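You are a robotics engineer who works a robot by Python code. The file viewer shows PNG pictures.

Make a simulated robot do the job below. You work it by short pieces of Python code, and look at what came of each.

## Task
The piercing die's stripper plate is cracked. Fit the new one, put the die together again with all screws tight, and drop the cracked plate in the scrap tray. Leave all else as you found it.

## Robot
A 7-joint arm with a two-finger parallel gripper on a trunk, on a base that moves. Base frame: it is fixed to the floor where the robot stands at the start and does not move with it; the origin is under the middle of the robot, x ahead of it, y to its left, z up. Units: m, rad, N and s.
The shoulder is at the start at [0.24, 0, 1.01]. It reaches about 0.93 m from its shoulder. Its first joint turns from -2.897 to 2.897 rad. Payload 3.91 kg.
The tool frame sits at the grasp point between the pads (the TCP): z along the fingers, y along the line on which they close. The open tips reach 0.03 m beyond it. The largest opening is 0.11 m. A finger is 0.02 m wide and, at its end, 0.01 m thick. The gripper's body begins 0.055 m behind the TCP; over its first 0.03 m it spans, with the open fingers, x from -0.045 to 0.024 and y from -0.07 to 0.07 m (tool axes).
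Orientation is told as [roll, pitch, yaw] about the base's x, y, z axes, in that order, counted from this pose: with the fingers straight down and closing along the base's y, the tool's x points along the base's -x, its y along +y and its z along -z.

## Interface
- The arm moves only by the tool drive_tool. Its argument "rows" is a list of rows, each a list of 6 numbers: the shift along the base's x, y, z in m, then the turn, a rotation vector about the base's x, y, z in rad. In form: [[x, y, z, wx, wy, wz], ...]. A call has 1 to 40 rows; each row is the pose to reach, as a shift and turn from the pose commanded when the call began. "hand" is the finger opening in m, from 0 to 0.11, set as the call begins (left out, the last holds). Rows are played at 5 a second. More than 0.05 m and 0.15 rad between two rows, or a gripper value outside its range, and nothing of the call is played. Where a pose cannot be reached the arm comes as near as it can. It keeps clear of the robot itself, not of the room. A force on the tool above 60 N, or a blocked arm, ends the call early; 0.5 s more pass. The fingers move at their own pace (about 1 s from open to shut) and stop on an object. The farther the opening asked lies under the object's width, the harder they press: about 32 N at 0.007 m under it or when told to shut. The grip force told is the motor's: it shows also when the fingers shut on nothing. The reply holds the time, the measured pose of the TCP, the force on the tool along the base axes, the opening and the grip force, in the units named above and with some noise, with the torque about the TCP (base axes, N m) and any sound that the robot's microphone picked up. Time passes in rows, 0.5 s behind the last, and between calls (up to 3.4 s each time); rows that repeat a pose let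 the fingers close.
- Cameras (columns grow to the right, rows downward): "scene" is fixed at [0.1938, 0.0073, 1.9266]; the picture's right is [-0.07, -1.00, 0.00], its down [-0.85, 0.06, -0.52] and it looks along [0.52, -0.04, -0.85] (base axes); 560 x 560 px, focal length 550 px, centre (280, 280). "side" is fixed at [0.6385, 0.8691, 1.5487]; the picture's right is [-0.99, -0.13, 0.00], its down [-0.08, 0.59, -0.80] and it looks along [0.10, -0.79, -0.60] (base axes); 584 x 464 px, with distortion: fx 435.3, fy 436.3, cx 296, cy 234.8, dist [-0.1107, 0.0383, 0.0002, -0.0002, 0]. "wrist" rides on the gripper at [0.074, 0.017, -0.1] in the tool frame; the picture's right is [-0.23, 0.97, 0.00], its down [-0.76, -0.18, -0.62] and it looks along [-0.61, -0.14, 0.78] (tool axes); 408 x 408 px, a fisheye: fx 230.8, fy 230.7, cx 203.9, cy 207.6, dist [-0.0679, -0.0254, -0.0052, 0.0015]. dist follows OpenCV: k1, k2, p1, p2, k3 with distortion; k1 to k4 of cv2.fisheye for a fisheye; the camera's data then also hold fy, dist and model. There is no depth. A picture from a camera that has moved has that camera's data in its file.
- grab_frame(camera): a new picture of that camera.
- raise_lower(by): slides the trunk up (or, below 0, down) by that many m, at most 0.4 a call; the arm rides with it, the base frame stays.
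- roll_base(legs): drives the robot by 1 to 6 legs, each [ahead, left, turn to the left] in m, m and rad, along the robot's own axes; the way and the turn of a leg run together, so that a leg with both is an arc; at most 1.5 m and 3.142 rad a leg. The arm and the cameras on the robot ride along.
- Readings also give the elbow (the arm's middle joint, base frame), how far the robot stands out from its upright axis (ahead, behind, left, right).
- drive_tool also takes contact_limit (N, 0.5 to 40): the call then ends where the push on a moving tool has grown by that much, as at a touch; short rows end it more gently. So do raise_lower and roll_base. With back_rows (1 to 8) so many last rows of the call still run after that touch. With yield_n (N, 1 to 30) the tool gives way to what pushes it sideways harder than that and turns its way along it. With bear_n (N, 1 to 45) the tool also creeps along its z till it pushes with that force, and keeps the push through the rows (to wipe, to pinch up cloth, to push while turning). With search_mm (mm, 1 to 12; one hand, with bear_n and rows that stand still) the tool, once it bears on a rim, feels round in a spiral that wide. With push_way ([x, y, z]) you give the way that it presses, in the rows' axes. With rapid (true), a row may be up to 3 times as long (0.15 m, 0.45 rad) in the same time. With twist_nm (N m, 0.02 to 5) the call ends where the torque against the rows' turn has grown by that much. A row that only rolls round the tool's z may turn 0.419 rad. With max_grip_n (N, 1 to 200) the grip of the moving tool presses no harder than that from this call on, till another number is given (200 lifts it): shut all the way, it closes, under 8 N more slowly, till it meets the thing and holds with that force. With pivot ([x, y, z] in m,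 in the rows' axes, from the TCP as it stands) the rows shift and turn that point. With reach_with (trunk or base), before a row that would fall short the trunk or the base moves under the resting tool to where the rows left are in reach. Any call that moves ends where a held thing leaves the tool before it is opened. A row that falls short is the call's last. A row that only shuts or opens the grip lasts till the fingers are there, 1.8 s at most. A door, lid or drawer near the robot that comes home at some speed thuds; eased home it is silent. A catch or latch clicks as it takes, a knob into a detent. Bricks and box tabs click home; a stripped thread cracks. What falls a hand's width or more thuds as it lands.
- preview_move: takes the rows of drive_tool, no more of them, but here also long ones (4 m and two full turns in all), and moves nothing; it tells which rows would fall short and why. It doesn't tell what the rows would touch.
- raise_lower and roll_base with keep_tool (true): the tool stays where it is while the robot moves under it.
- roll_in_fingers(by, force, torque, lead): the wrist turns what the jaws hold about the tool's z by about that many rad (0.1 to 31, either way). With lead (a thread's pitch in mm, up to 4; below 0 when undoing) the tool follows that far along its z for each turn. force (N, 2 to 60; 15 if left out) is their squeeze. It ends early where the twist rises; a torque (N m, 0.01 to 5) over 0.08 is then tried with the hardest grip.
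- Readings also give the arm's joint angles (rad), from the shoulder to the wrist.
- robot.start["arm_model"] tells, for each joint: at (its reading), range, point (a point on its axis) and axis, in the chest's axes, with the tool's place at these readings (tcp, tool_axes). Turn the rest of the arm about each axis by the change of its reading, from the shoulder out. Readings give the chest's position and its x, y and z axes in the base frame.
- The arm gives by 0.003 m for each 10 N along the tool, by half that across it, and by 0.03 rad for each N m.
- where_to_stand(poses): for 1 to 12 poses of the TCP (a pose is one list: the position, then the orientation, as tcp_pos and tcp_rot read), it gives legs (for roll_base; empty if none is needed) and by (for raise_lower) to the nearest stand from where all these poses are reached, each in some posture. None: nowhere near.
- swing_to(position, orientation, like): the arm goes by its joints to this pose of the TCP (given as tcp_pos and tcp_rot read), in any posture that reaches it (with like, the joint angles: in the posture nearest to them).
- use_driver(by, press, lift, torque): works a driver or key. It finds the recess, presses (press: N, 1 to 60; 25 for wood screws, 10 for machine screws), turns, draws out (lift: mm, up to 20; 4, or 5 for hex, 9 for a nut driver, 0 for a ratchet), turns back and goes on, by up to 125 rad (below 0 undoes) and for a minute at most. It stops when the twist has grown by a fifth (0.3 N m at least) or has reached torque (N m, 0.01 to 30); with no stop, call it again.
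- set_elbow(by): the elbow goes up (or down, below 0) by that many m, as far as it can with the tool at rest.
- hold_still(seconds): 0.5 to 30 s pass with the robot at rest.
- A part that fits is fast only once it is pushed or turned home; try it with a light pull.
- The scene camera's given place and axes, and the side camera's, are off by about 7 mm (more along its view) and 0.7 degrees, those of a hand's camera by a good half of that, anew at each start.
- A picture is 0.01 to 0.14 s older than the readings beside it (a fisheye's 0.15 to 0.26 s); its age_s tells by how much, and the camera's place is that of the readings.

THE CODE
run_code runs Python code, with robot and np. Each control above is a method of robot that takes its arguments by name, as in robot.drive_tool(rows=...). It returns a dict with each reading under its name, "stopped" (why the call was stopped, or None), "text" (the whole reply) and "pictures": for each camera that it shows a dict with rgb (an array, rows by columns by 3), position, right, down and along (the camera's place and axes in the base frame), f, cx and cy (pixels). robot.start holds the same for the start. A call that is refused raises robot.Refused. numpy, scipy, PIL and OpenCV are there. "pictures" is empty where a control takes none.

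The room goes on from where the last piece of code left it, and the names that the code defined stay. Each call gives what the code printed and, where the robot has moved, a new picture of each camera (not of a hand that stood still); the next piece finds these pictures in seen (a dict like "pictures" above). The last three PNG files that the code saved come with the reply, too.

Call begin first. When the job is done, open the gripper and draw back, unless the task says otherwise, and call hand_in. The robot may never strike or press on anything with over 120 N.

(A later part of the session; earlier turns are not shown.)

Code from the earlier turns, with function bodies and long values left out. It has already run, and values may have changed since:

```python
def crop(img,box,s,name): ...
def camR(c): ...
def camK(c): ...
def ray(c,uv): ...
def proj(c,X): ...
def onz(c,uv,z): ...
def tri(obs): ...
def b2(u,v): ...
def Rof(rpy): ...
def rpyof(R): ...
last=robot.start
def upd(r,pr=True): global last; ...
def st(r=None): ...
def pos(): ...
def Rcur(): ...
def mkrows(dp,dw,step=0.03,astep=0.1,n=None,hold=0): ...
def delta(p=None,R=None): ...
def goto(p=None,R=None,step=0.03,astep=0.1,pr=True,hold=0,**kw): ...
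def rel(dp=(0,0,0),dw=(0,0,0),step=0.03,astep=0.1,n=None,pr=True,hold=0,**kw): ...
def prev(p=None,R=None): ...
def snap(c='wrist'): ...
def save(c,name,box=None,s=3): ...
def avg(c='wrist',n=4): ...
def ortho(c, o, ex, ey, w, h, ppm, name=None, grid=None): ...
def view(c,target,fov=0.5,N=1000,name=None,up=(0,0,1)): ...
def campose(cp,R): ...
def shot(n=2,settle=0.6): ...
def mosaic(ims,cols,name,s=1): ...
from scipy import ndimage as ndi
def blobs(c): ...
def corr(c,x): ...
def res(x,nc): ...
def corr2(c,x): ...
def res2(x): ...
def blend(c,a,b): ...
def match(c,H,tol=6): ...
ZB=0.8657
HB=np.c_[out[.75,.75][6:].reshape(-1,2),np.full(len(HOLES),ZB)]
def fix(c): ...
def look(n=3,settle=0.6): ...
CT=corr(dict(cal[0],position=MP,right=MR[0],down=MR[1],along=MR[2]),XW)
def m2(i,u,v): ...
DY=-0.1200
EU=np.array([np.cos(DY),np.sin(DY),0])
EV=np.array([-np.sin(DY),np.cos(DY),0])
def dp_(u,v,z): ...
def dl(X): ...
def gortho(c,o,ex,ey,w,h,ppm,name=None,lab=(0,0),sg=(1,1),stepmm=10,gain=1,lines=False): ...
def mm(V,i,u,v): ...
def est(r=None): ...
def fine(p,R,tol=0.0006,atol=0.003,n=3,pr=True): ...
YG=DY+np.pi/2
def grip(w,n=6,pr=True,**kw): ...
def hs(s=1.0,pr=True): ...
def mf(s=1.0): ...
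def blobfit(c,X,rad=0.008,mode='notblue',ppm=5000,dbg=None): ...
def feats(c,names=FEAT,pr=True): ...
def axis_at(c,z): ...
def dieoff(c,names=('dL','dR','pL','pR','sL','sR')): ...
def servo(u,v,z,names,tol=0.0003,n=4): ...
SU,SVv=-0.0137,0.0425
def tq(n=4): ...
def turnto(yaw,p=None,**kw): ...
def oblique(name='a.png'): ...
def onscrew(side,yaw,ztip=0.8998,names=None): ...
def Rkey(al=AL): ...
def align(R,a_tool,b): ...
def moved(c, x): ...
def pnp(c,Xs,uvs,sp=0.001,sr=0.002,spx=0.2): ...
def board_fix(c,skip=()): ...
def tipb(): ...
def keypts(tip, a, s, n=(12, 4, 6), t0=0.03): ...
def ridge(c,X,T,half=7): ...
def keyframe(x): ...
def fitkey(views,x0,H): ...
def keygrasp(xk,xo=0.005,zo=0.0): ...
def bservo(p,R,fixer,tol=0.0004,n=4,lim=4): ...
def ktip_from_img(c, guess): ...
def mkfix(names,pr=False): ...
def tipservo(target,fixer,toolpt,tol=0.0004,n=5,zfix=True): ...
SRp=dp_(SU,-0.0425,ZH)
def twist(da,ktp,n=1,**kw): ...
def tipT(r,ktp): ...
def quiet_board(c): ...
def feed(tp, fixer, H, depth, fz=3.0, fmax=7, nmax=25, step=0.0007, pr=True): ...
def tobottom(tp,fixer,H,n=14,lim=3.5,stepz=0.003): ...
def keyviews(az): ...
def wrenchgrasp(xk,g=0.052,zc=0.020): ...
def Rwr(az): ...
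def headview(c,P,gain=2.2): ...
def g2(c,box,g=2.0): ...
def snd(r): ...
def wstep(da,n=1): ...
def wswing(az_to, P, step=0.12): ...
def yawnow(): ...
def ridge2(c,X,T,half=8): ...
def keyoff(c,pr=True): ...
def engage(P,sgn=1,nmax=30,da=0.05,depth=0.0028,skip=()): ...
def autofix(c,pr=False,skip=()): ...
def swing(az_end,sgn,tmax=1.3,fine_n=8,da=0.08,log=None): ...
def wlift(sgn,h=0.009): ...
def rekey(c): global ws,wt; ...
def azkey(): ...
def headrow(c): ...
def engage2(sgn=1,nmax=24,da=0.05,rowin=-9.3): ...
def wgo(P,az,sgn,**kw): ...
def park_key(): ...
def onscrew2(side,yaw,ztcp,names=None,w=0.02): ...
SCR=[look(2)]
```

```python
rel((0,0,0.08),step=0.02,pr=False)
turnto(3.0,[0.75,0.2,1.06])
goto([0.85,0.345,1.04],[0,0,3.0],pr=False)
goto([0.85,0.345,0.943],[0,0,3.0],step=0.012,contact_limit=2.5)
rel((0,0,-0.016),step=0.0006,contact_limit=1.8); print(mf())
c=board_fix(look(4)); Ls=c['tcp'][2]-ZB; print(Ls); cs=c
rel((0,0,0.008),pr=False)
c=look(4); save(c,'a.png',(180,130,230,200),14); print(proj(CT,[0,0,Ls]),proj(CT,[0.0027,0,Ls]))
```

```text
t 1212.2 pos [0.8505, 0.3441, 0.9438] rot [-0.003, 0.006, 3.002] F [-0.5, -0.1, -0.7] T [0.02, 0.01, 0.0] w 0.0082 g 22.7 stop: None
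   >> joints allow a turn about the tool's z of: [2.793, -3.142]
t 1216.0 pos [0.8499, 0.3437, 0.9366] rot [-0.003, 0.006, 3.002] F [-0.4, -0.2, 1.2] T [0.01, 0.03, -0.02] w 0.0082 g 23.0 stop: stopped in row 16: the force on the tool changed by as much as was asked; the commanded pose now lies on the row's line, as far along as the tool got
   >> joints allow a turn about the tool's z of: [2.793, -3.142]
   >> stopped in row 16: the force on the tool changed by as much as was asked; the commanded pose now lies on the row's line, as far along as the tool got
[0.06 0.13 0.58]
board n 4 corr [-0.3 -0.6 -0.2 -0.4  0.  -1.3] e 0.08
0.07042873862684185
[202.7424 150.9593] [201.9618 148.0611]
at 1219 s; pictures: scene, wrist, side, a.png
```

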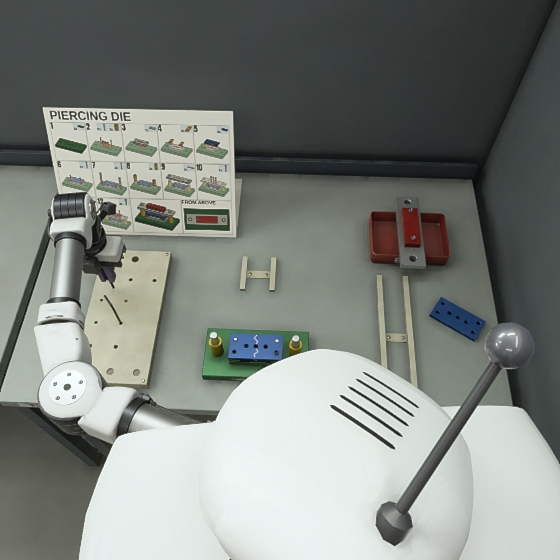

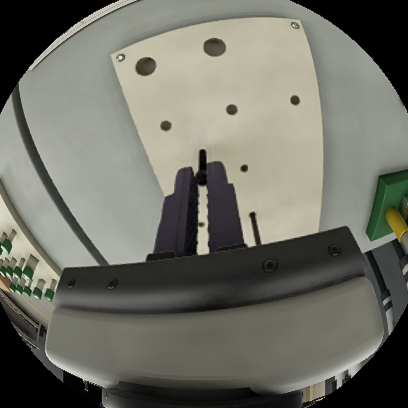

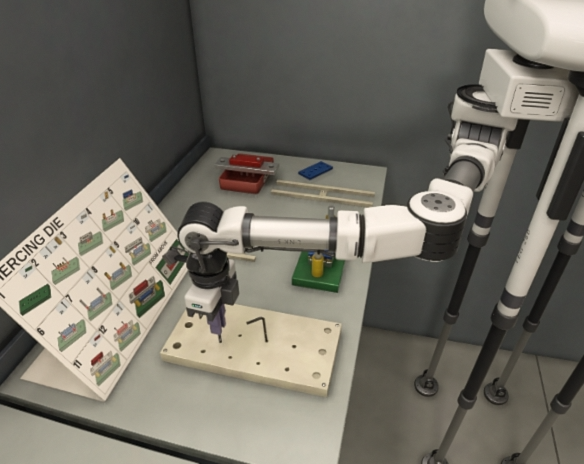

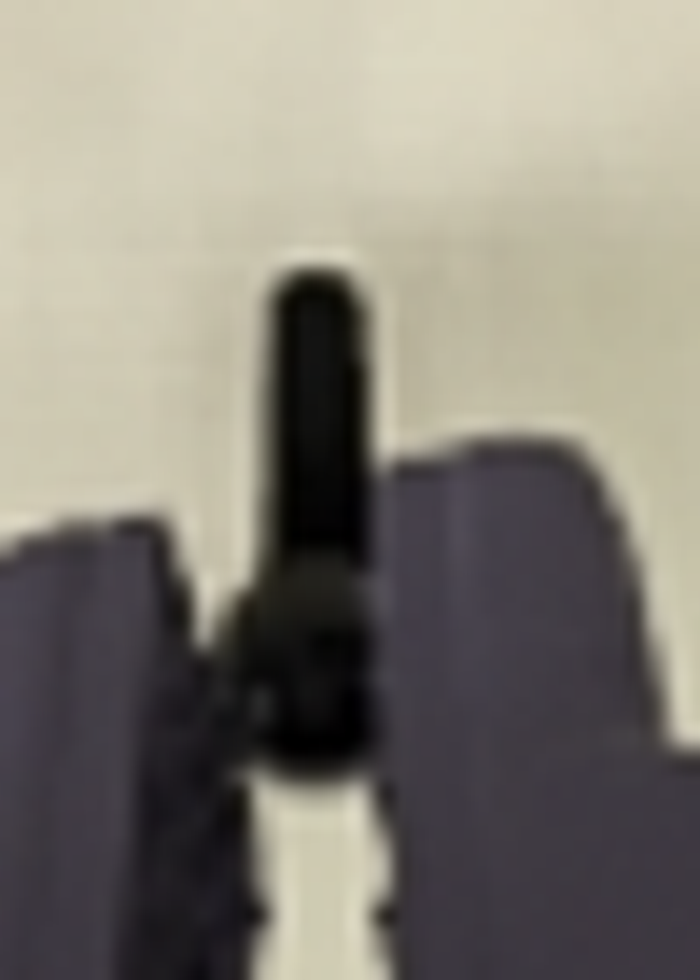

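```python
def screwtip(c,L,ch=None):
    g=c['rgb'].astype(np.float32).mean(2) if ch is None else c['rgb'][...,ch].astype(np.float32)
    u0,v0=proj(CT,[0,0,L])
    uu=np.arange(u0-9,u0+9,0.1); pr=np.mean([ndi.map_coordinates(g,[np.full_like(uu,v0+k),uu],order=1) for k in(1,2,3)],0)
    l,r,m=pr[:10].mean(),pr[-10:].mean(),pr.min(); u=(uu[np.argmax(pr<(l+m)/2)]+uu[len(uu)-1-np.argmax(pr[::-1]<(r+m)/2)])/2
    vv=np.arange(v0-10,v0+5,0.1); pr=np.mean([ndi.map_coordinates(g,[vv,np.full_like(vv,u+k)],order=1) for k in(-1,0,1)],0)
    v=vv[np.argmax(pr<(pr[:15].mean()+m)/2)]
    p=onz(CT,(u,v+2.45),L); return p
def stand_screw(H,stp,yaw=3.0):
    R=Rof([0,0,yaw]); goto(H+[0,0,0.008]-R@stp,R,step=0.015,pr=False)
    tipservo(H+[0,0,0.002],quiet_board,stp,tol=0.0005,n=5)
    ok=feed(stp,quiet_board,H,0.003,fz=1.8,fmax=3.5,nmax=18,step=0.0008)
    if ok: tobottom(stp,quiet_board,H,lim=2.5,n=9)
    return ok
stp=screwtip(c,Ls); print(stp)
ok=stand_screw(HB[5],stp); print(ok); save(look(2),'a.png',(160,110,250,210),9)
```

```text
[-0.0002 -0.0005  0.0704]
  tip err [-2.03  0.87 -6.22] [0.0, -0.005, 3.0]
  tip err [-0.13 -0.33 -1.16] [0.0, -0.005, 3.0]
  tip err [-0.01  0.79 -0.21] [0.0, -0.005, 3.0]
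  tip err [ 0.01  0.7  -0.28] [0.0, -0.005, 3.0]
  tip err [-0.1  -0.26 -0.29] [0.0, -0.005, 3.0]
    [0.1  0.25 2.3 ] [0.2 0.1 0.2]
    [0.17 0.24 1.23] [-0.   0.  -0.2]
    [0.19 0.22 0.12] [-0.1  0.  -0.1]
    [0.19 0.22 0.1 ] [-0.1  0.2  0.1]
    [ 0.18  0.19 -1.25] [-0.3 -0.2 -0.1]
    [ 0.16  0.25 -2.33] [-0.4  0.2 -0.4]
    [ 0.17  0.27 -2.28] [ 0.1 -0.  -0.1]
    [ 0.08  0.16 -3.32] [ 0.1  0.2 -0.2]
stopped at [ -0.2702   0.246  -12.088 ] [-0.43  0.1   0.17]
True
at 1241 s; pictures: scene, wrist, side, a.png
```

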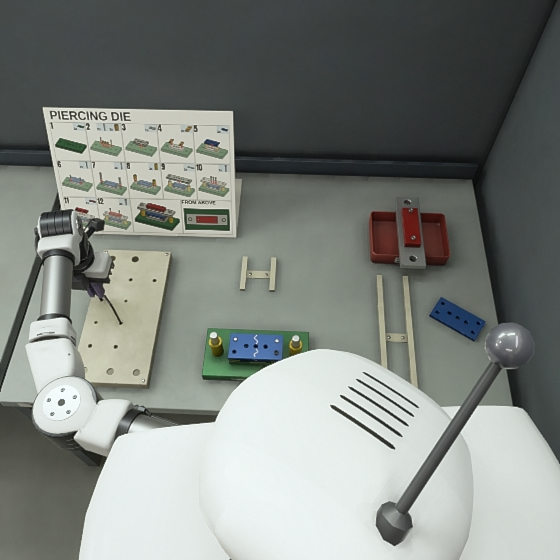

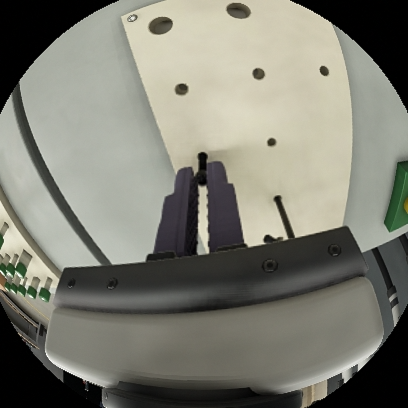

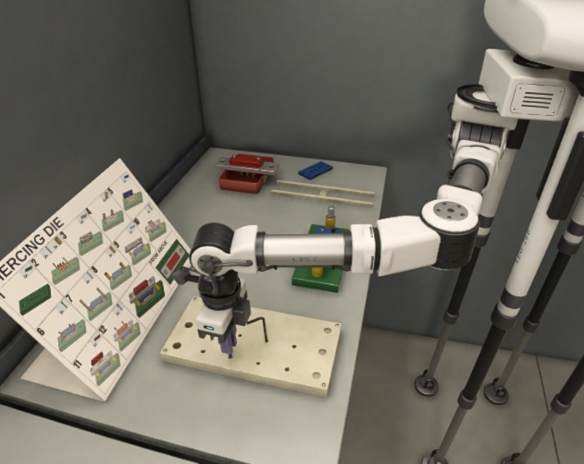

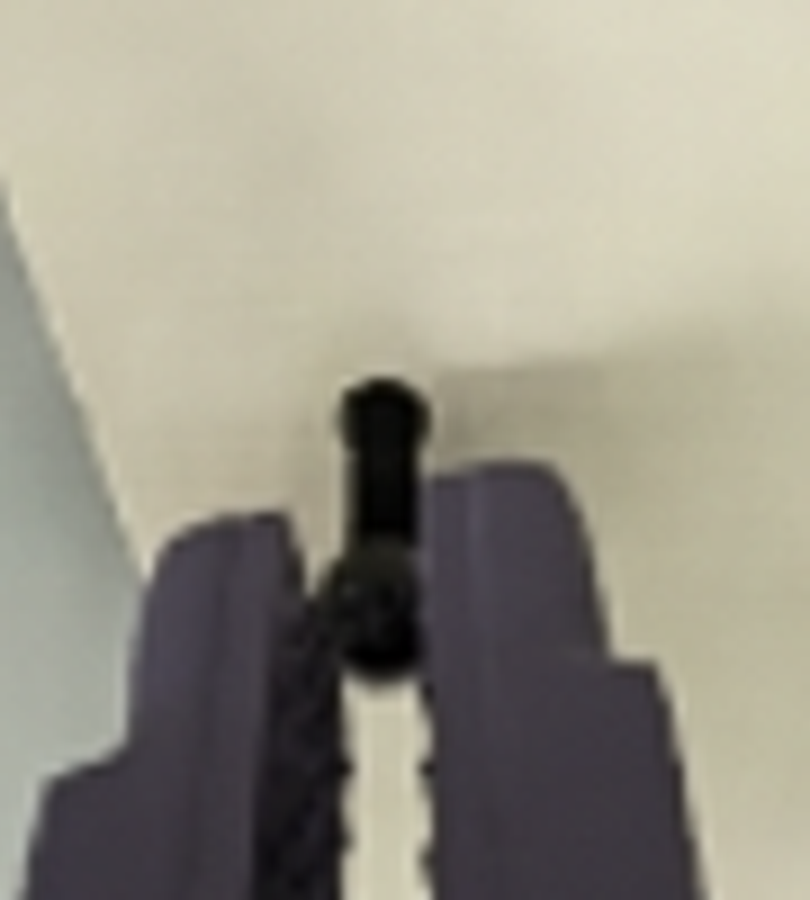

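```python
r=rel((0,0,-0.003),step=0.0005,contact_limit=4); c=quiet_board(look(2)); print((c['tcp']+c['R']@stp-HB[5])*1000)
PS1=c['tcp'].copy()
if r['stopped']:
    grip(0.018,5,pr=False); rel((0,0,0.03),step=0.006,pr=False); c=look(3); save(c,'a.png')
    rel((0,0,0.09),step=0.02,pr=False)
    goto([0.72,0.1,1.04],[0,0,3.0],pr=False)
    c=onscrew2(-1,DY+1.5*np.pi-0.9,0.9302)
```

```text
t 1242.4 pos [0.8259, 0.3709, 0.9258] rot [0.0, -0.005, 3.0] F [1.0, -0.7, 0.7] T [-0.02, -0.04, -0.01] w 0.0082 g 22.7 stop: stopped in row 5: the force on the tool changed by as much as was asked; the commanded pose now lies on the row's line, as far along as the tool got
   >> joints allow a turn about the tool's z of: [2.618, -3.142]
   >> stopped in row 5: the force on the tool changed by as much as was asked; the commanded pose now lies on the row's line, as far along as the tool got
[ -0.4937  -0.3027 -11.8643]
servo err [ 0.91 -0.94  0.  ] z 0.9447 [0.002, 0.005, -2.594]
servo err [-0.24  0.2   0.  ] z 0.9441 [0.002, 0.005, -2.594]
servo err [0.23 0.85 0.  ] z 0.9316 [0.002, 0.005, -2.593]
servo err [-1.38  0.06  0.  ] z 0.9337 [0.002, 0.005, -2.593]
servo err [ 0.42 -0.63  0.  ] z 0.9315 [0.002, 0.005, -2.593]
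at 1262 s; pictures: scene, wrist, side, a.png
```

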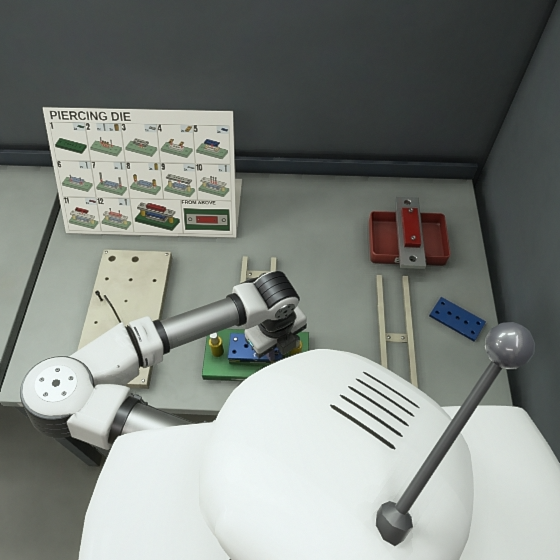

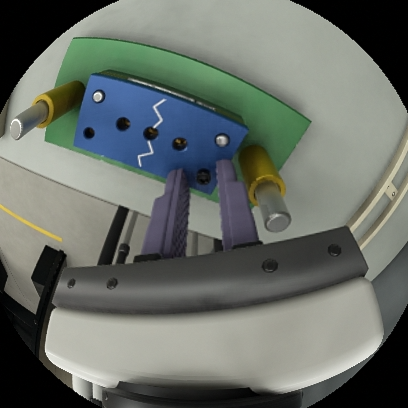

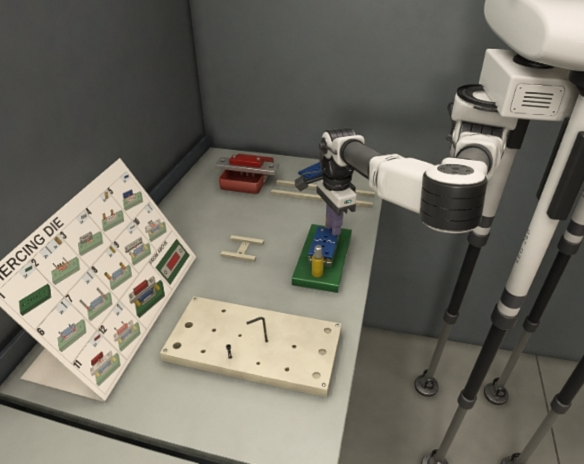

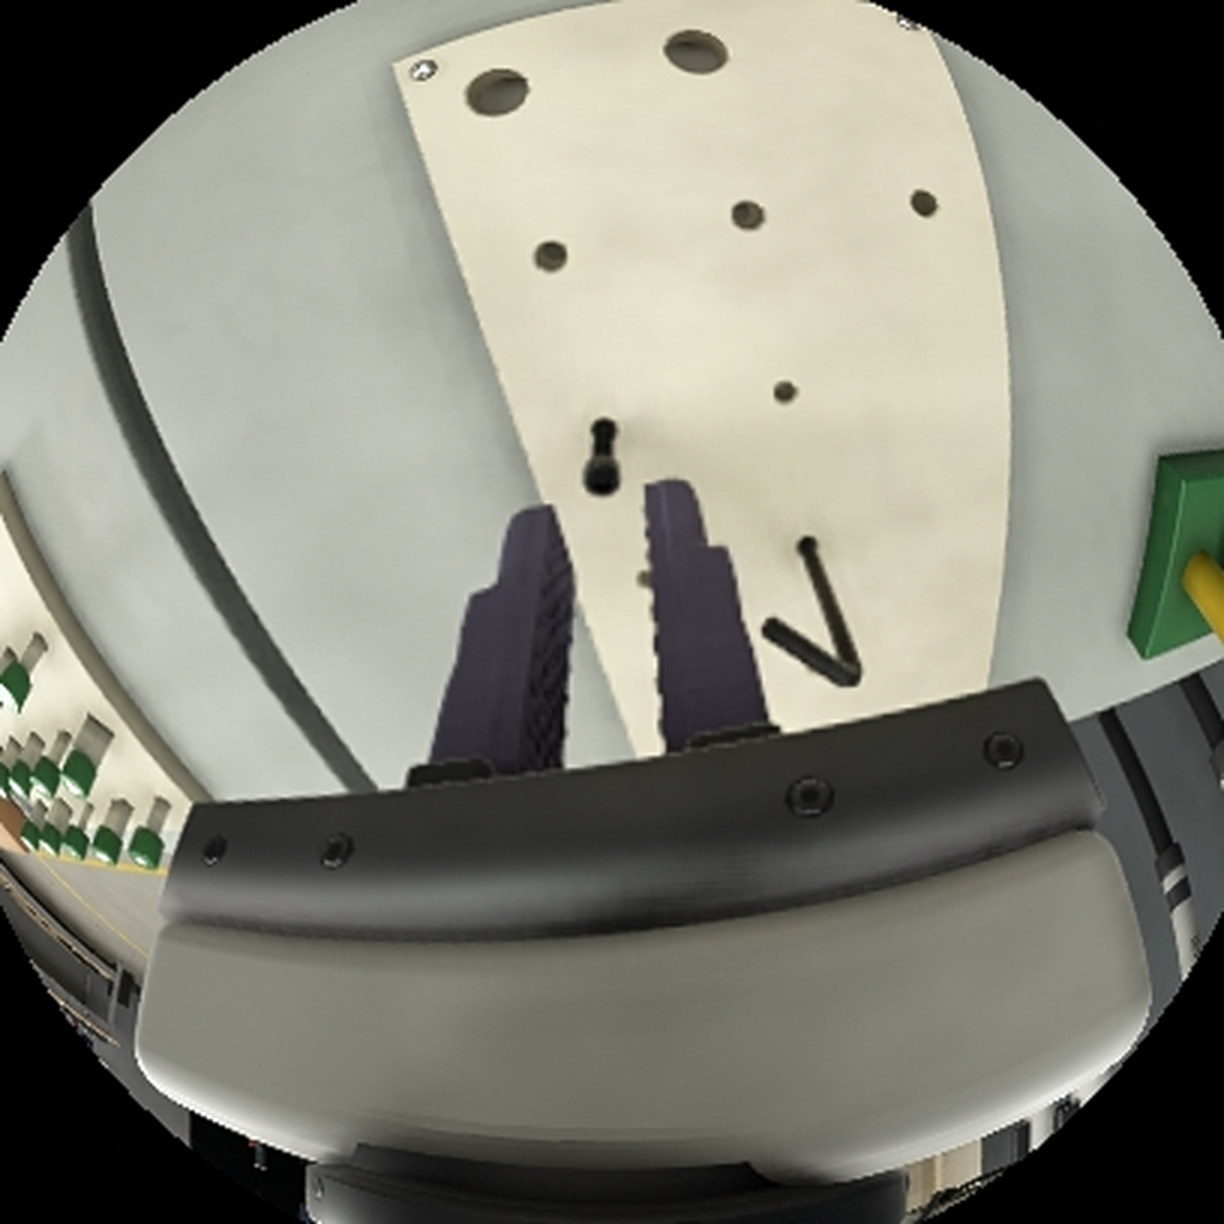

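```python
assert np.linalg.norm(pos()[:2]-SRp[:2])<0.003
r=upd(robot.roll_in_fingers(by=-31.0,force=20,lead=-0.9))
```

```text
t 1327.1 pos [0.6537, -0.0084, 0.9345] rot [0.007, 0.001, -1.711] F [0.2, -0.5, -0.2] T [0.03, -0.01, 0.01] w 0.0149 g 0.0 stop: None
   >> mean force: [-0.15, -0.02, 0.15]
   >> fingers rolled: -16.581
   >> strokes: 6
at 1327 s; pictures: scene, wrist, side
```

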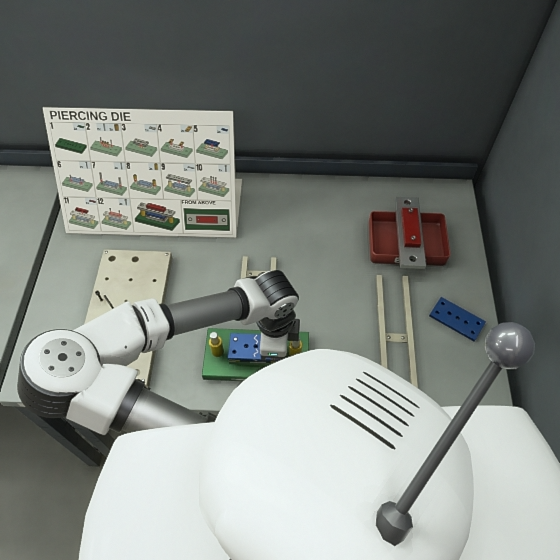

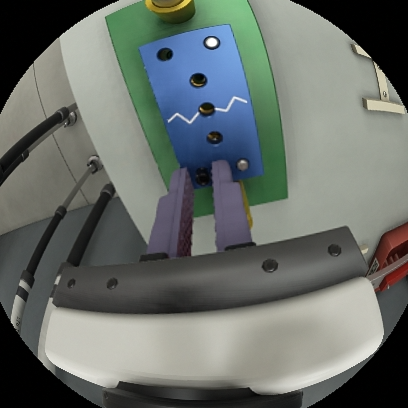

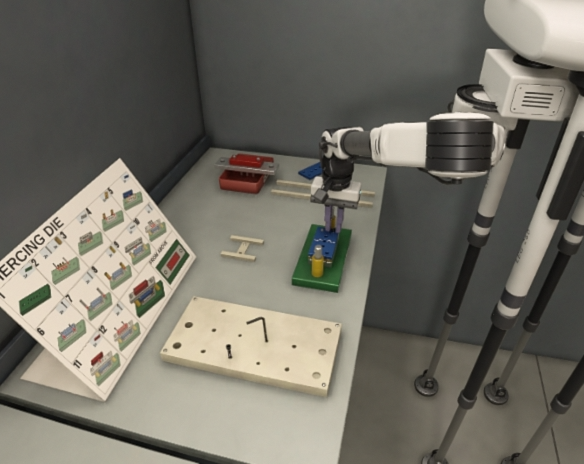

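```python
grip(0.02,3,pr=False)
rel((0,0,-0.0025),step=0.001,contact_limit=3,pr=False)
c=servo(SU,-0.0425,0.902,('dL','pL','pR'),tol=0.0005,n=3)
r=upd(robot.roll_in_fingers(by=-31.0,force=20,lead=-0.9))
```

```text
servo err [-0.34  0.06  0.  ] z 0.9308 [0.006, 0.0, -1.71]
t 1381.0 pos [0.6535, -0.0103, 0.9398] rot [0.002, 0.007, -1.705] F [-0.4, 0.1, 0.3] T [-0.01, 0.0, 0.0] w 0.0084 g 22.6 stop: it has come off its thread and is still held
   >> fingers rolled: -12.584
   >> strokes: 5
   >> stopped: it has come off its thread and is still held
at 1381 s; pictures: scene, wrist, side
```

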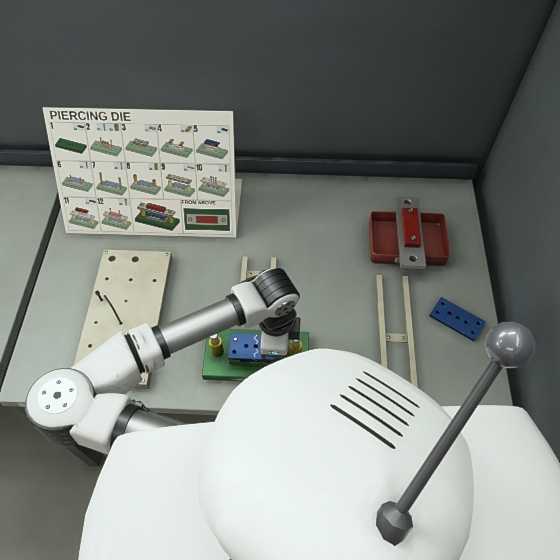

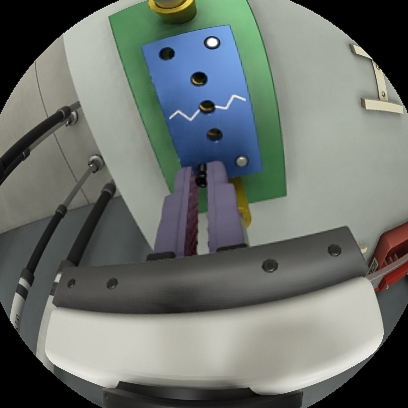

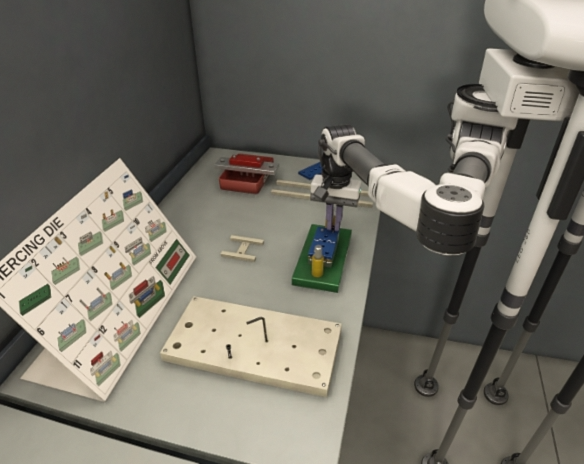

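```python
for i in range(5):
    r=rel((0,0,0.009),step=0.002,contact_limit=5,pr=False); print(last['tcp_pos'],last['contact_force'],last['width'],r['stopped'])
    assert not r['stopped']
rel((0,0,0.075),step=0.02,pr=False)
turnto(3.0,[0.73,0.2,1.06])
goto([0.745,0.372,1.05],[0,0,3.0],pr=False)
goto([0.745,0.372,0.944],[0,0,3.0],step=0.012,contact_limit=2.5,pr=False)
rel((0,0,-0.016),step=0.0006,contact_limit=1.8,pr=False); print(last['stopped'])
c=board_fix(look(4)); Ls2=c['tcp'][2]-ZB
rel((0,0,0.008),pr=False)
c=look(4); stp2=screwtip(c,Ls2); print(stp2); save(c,'b.png',(180,130,230,200),10)
ok=stand_screw(HB[3],stp2); print(ok); save(look(2),'a.png',(160,110,250,210),7)
```

```text
[0.6532, -0.0103, 0.9479] [0.3, -0.8, -0.1] 0.0084 None
[0.6527, -0.0101, 0.9567] [0.1, -0.1, -0.6] 0.0084 None
[0.6544, -0.0097, 0.965] [-0.7, -0.1, 0.2] 0.0084 None
[0.6533, -0.0089, 0.974] [-0.4, 0.0, 0.0] 0.0084 None
[0.6535, -0.0099, 0.9834] [-0.2, 0.5, -0.2] 0.0084 None
stopped in row 18: the force on the tool changed by as much as was asked; the commanded pose now lies on the row's line, as far along as the tool got
board n 4 corr [ 0.8 -0.2  0.  -0.  -0.3 -0.3] e 0.28
[-0.0008 -0.0002  0.07  ]
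  tip err [ 0.36  1.56 -8.2 ] [0.001, -0.01, 3.003]
  tip err [ 0.03 -0.85 -2.08] [0.001, -0.01, 3.003]
  tip err [ 0.31  0.19 -0.67] [0.001, -0.01, 3.003]
    [-0.28 -0.2   2.73] [-0.2  0.1  0.1]
    [-0.32 -0.09  1.58] [ 0.2 -0.1 -0.2]
    [ 0.61 -0.32  0.69] [-0.2 -0.1 -0.4]
    [ 0.73 -0.28 -0.46] [ 0.   0.  -0.5]
    [ 0.6  -0.2  -1.34] [ 0.  -0.3 -0. ]
    [ 0.5  -0.23 -2.48] [-0.3  0.1  0. ]
    [ 0.52 -0.23 -2.46] [-0.1 -0.  -0.1]
    [ 0.57 -0.23 -3.53] [-0.1 -0.2  0. ]
stopped at [  0.5378  -0.3143 -21.9491] [0.06 0.19 0.16]
True
at 1430 s; pictures: scene, wrist, side, b.png, a.png
```

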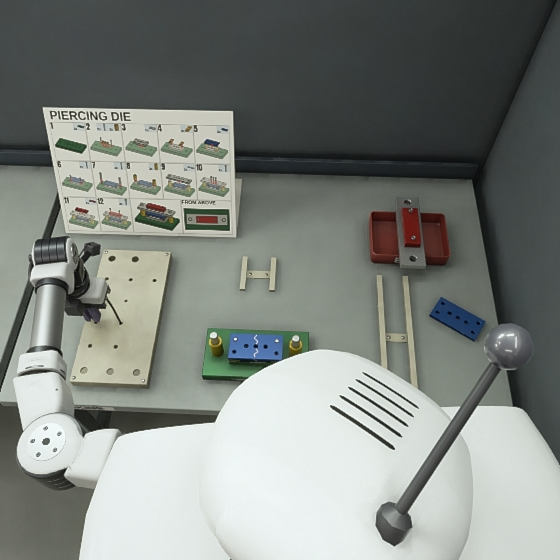

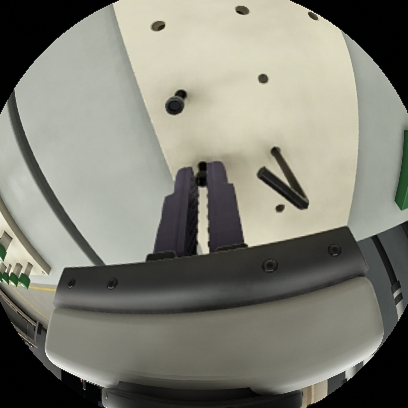

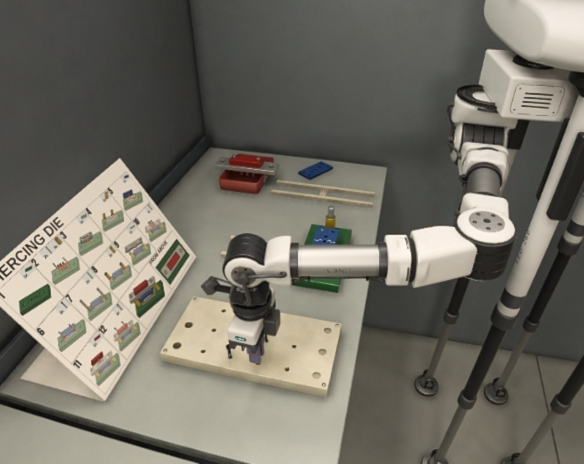

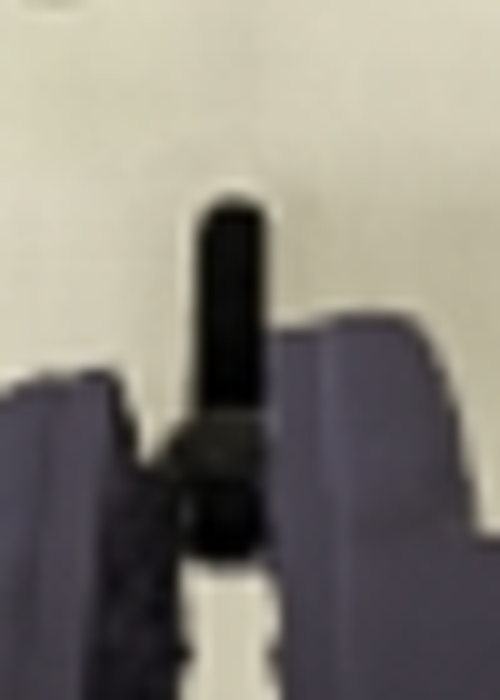

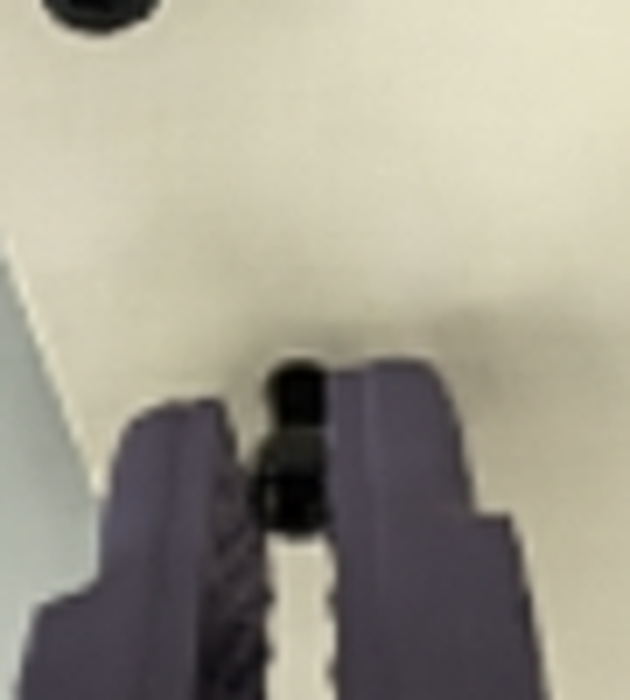

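```python
PS2=quiet_board(look(2))['tcp']; RS2=Rcur().copy()
print(PS2, PS1)
grip(0.018,5)
goto([pos()[0],pos()[1],1.03],RS2,step=0.01)
st()
import inspect
```

```text
[0.772  0.3767 0.9138] [0.8252 0.3699 0.9243]
t 1431.8 pos [0.7718, 0.3776, 0.9133] rot [0.001, -0.01, 3.003] F [-0.5, 0.3, -0.8] T [0.03, -0.01, -0.03] w 0.0184 g 0.1 stop: None
   >> mean force: [-0.01, 0.0, -0.11]
   >> joints allow a turn about the tool's z of: [2.793, -3.142]
t 1434.7 pos [0.7713, 0.3768, 1.0295] rot [0.001, -0.01, 3.003] F [0.3, 0.5, -0.1] T [0.01, -0.03, -0.01] w 0.0184 g 0.1 stop: None
   >> joints allow a turn about the tool's z of: [2.793, -3.142]
t 1434.7 pos [0.7713, 0.3768, 1.0295] rot [0.001, -0.01, 3.003] F [0.3, 0.5, -0.1] T [0.01, -0.03, -0.01] w 0.0184 g 0.1 stop: None
   >> joints allow a turn about the tool's z of: [2.793, -3.142]
at 1435 s; pictures: scene, wrist, side
```

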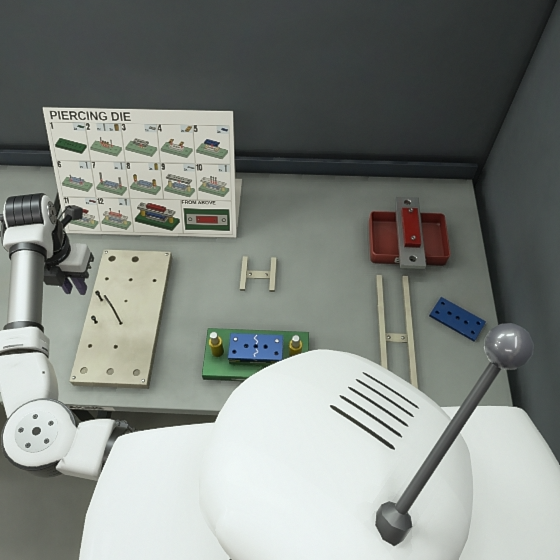

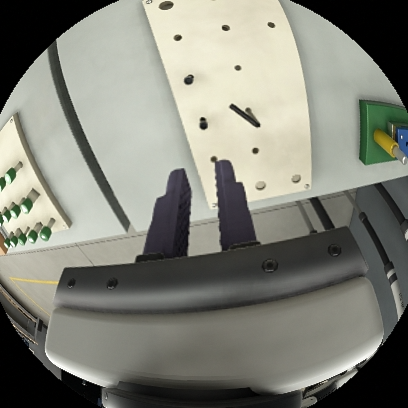

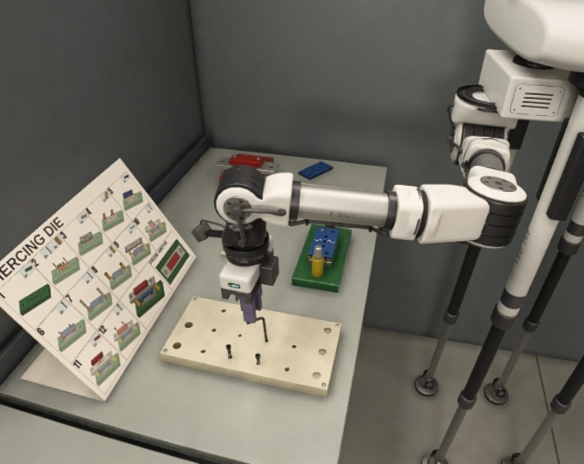

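```python
goto([0.72,0.2,1.04],[0,0,2.3],pr=False)
turnto(YG,dp_(0,0,1.0),hand=0.075)
c=look(4); st()
feats(c,('dL','dR','pL','pR'))
gortho(c,dp_(0,0,0.899),-EV,-EU,0.2,0.12,6000,'a.png',gain=1.5)
save(c,'b.png',s=2)
```

```text
t 1439.5 pos [0.6724, 0.033, 0.9998] rot [0.006, -0.01, 1.446] F [-0.5, -0.1, 0.7] T [0.04, 0.0, -0.02] w 0.075 g 0.1 stop: None
   >> mean force: [-0.25, -0.13, 0.09]
dL [-0.78  1.29] d9.1 | dR [-0.4   0.93] d9.1 | pL [-0.65  1.29] d9.2 | pR [-0.51  1.  ] d8.9 | 
at 1439 s; pictures: scene, wrist, side, a.png, b.png
```

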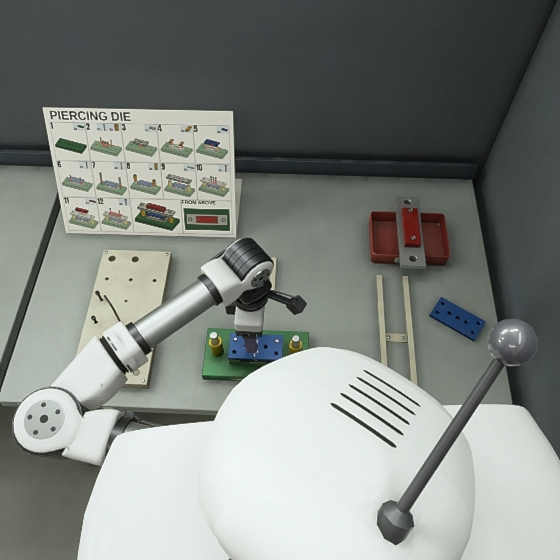

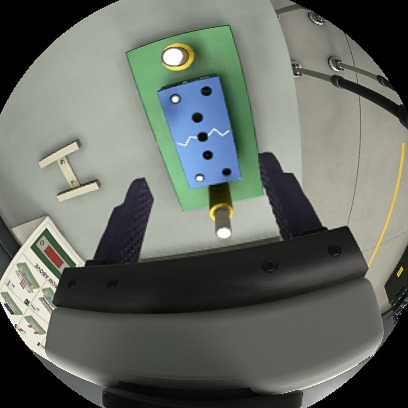

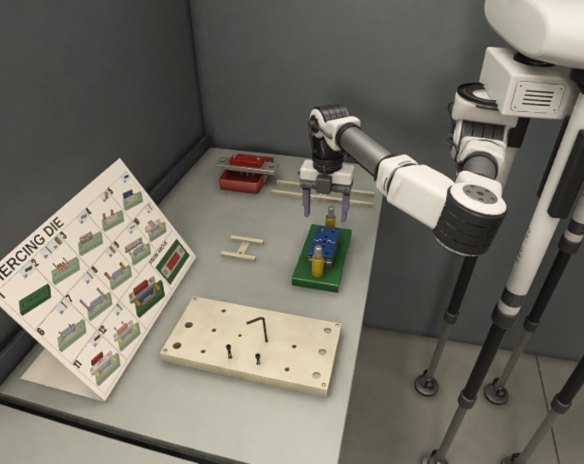

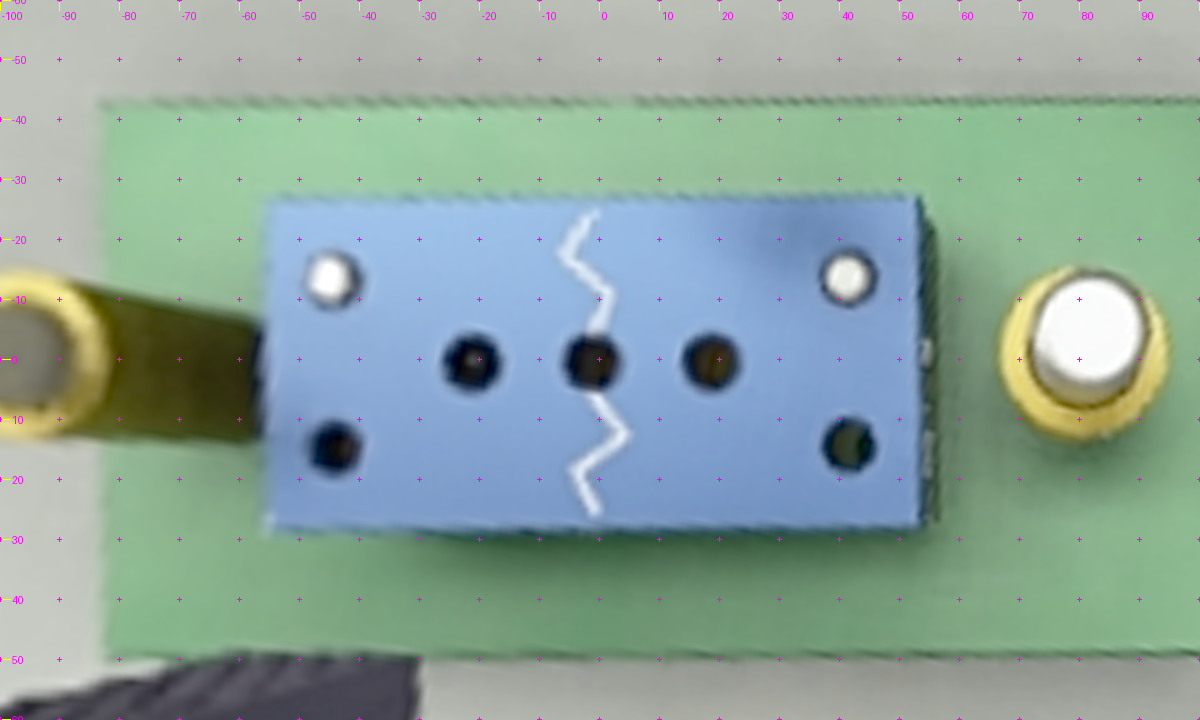

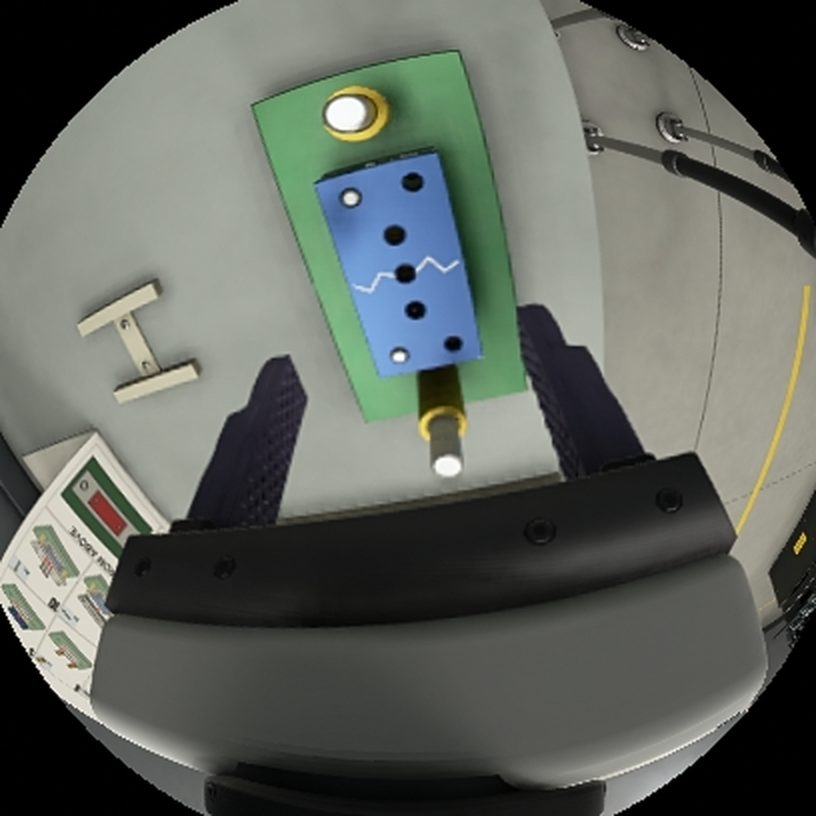

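```python
RG=Rof([0,0,YG])
goto(dp_(0,0,0.945),RG,step=0.012,contact_limit=5,pr=False,hand=0.068)
fx4=mkfix(('dL','dR','pL','pR'),pr=True)
c=bservo(dp_(0,0,0.945),RG,fx4,n=3)
rel((0,0,0.9210-c['tcp'][2]),step=0.004,contact_limit=4)
c=bservo(dp_(0,0,0.921),RG,fx4,n=4); st()
save(c,'a.png',s=2)
```

```text
die corr [ 0.1  0.3  0.1  0.1 -0.  -0.7] e 0.31
  err [ 0.17  1.96 -0.77] [ 0.3  4.  -1.5]
die corr [ 0.6 -0.3 -0.6 -0.2 -0.  -0.5] e 0.16
  err [0.04 0.7  0.35] [ 0.6  4.  -1.8]
die corr [-0.7  0.2 -0.7 -0.   0.2 -1.2] e 0.34
  err [ 0.79 -0.53  0.39] [ 8.6 -4.2 -2. ]
t 1446.5 pos [0.6726, 0.0321, 0.9219] rot [0.004, 0.009, 1.454] F [0.7, -0.2, 0.5] T [0.01, -0.01, 0.0] w 0.0684 g 0.0 stop: None
   >> joints allow a turn about the tool's z of: [2.269, -3.665]
die corr [-0.2 -0.2 -0.2  0.   0.  -0.8] e 0.21
  err [-0.35 -0.44 -0.66] [ 8.6 -4.1 -2.4]
die corr [-0.1 -0.8 -0.6  0.   0.  -0.8] e 0.14
  err [-0.38 -0.26  0.44] [-1.7 -5.9 -2.4]
die corr [-0.4 -0.6 -0.4  0.1  0.1 -1.1] e 0.17
  err [-0.07 -0.32  0.42] [-0.7  3.  -3.1]
die corr [ 0.5 -0.2 -0.2  0.1 -0.  -1.2] e 0.33
  err [ 1.04  0.73 -0.81] [-0.7  3.1 -3. ]
t 1450.1 pos [0.6706, 0.0304, 0.9219] rot [-0.003, -0.001, 1.455] F [0.6, 0.0, -0.3] T [0.02, 0.01, -0.01] w 0.0684 g 0.1 stop: None
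   >> mean force: [-0.37, 0.21, -0.02]
at 1450 s; pictures: scene, wrist, side, a.png
```

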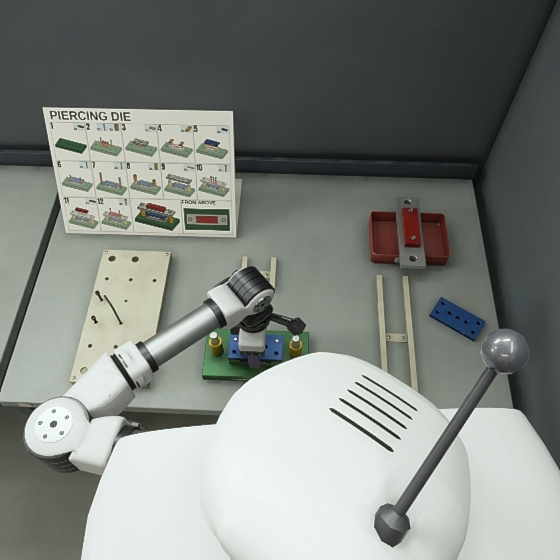

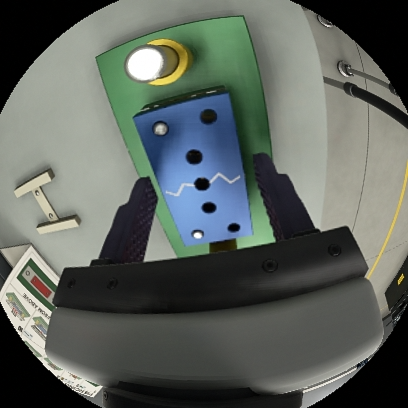

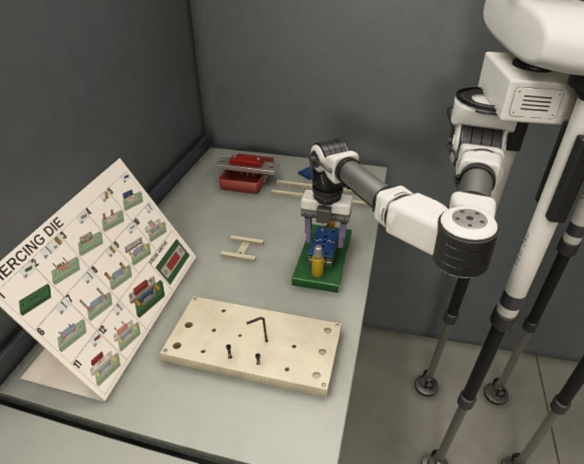

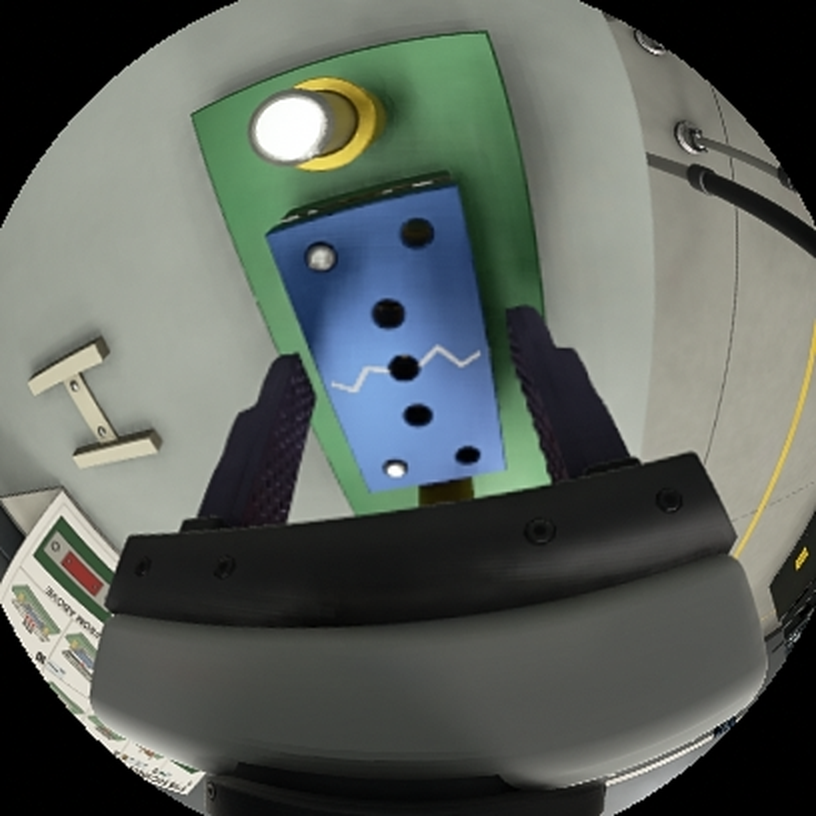

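```python
rel((0.0006,0.0004,-0.0005),pr=False)
f0=mf(1.0); print('f0',f0, last['torque'])
grip(0.0,8)
for i in range(3):
    f=mf(0.8); print(f,last['torque'],last['width'],last['grip_force'])
    if np.linalg.norm(f-f0)<1.0: break
    rel((f-f0)*[0.00012,0.00012,0.0002],pr=False)
c=fx4(look(5)); COLD=c; print(c['tcp'],dl(c['tcp']),last['tcp_rot'])
save(c,'a.png',s=2)
```

```text
f0 [-0.16 -0.14 -0.08] [-0.02, 0.01, -0.01]
t 1453.8 pos [0.6722, 0.0305, 0.9196] rot [-0.004, 0.0, 1.452] F [-0.1, 0.5, -0.1] T [0.05, -0.11, 0.08] w 0.0558 g 31.3 stop: None
   >> mean force: [-0.03, 0.37, -0.08]
   >> joints allow a turn about the tool's z of: [2.269, -3.665]
[ 0.07 -0.02 -0.08] [0.15, 0.03, -0.03] 0.0558 31.7
die corr [ 0.2  0.1  1.   0.3 -0.  -0.6] e 0.17
[0.6717 0.0306 0.9206] [-0.0003 -0.0008  0.9206] [-0.005, 0.0, 1.452]
at 1455 s; pictures: scene, wrist, side, a.png
```

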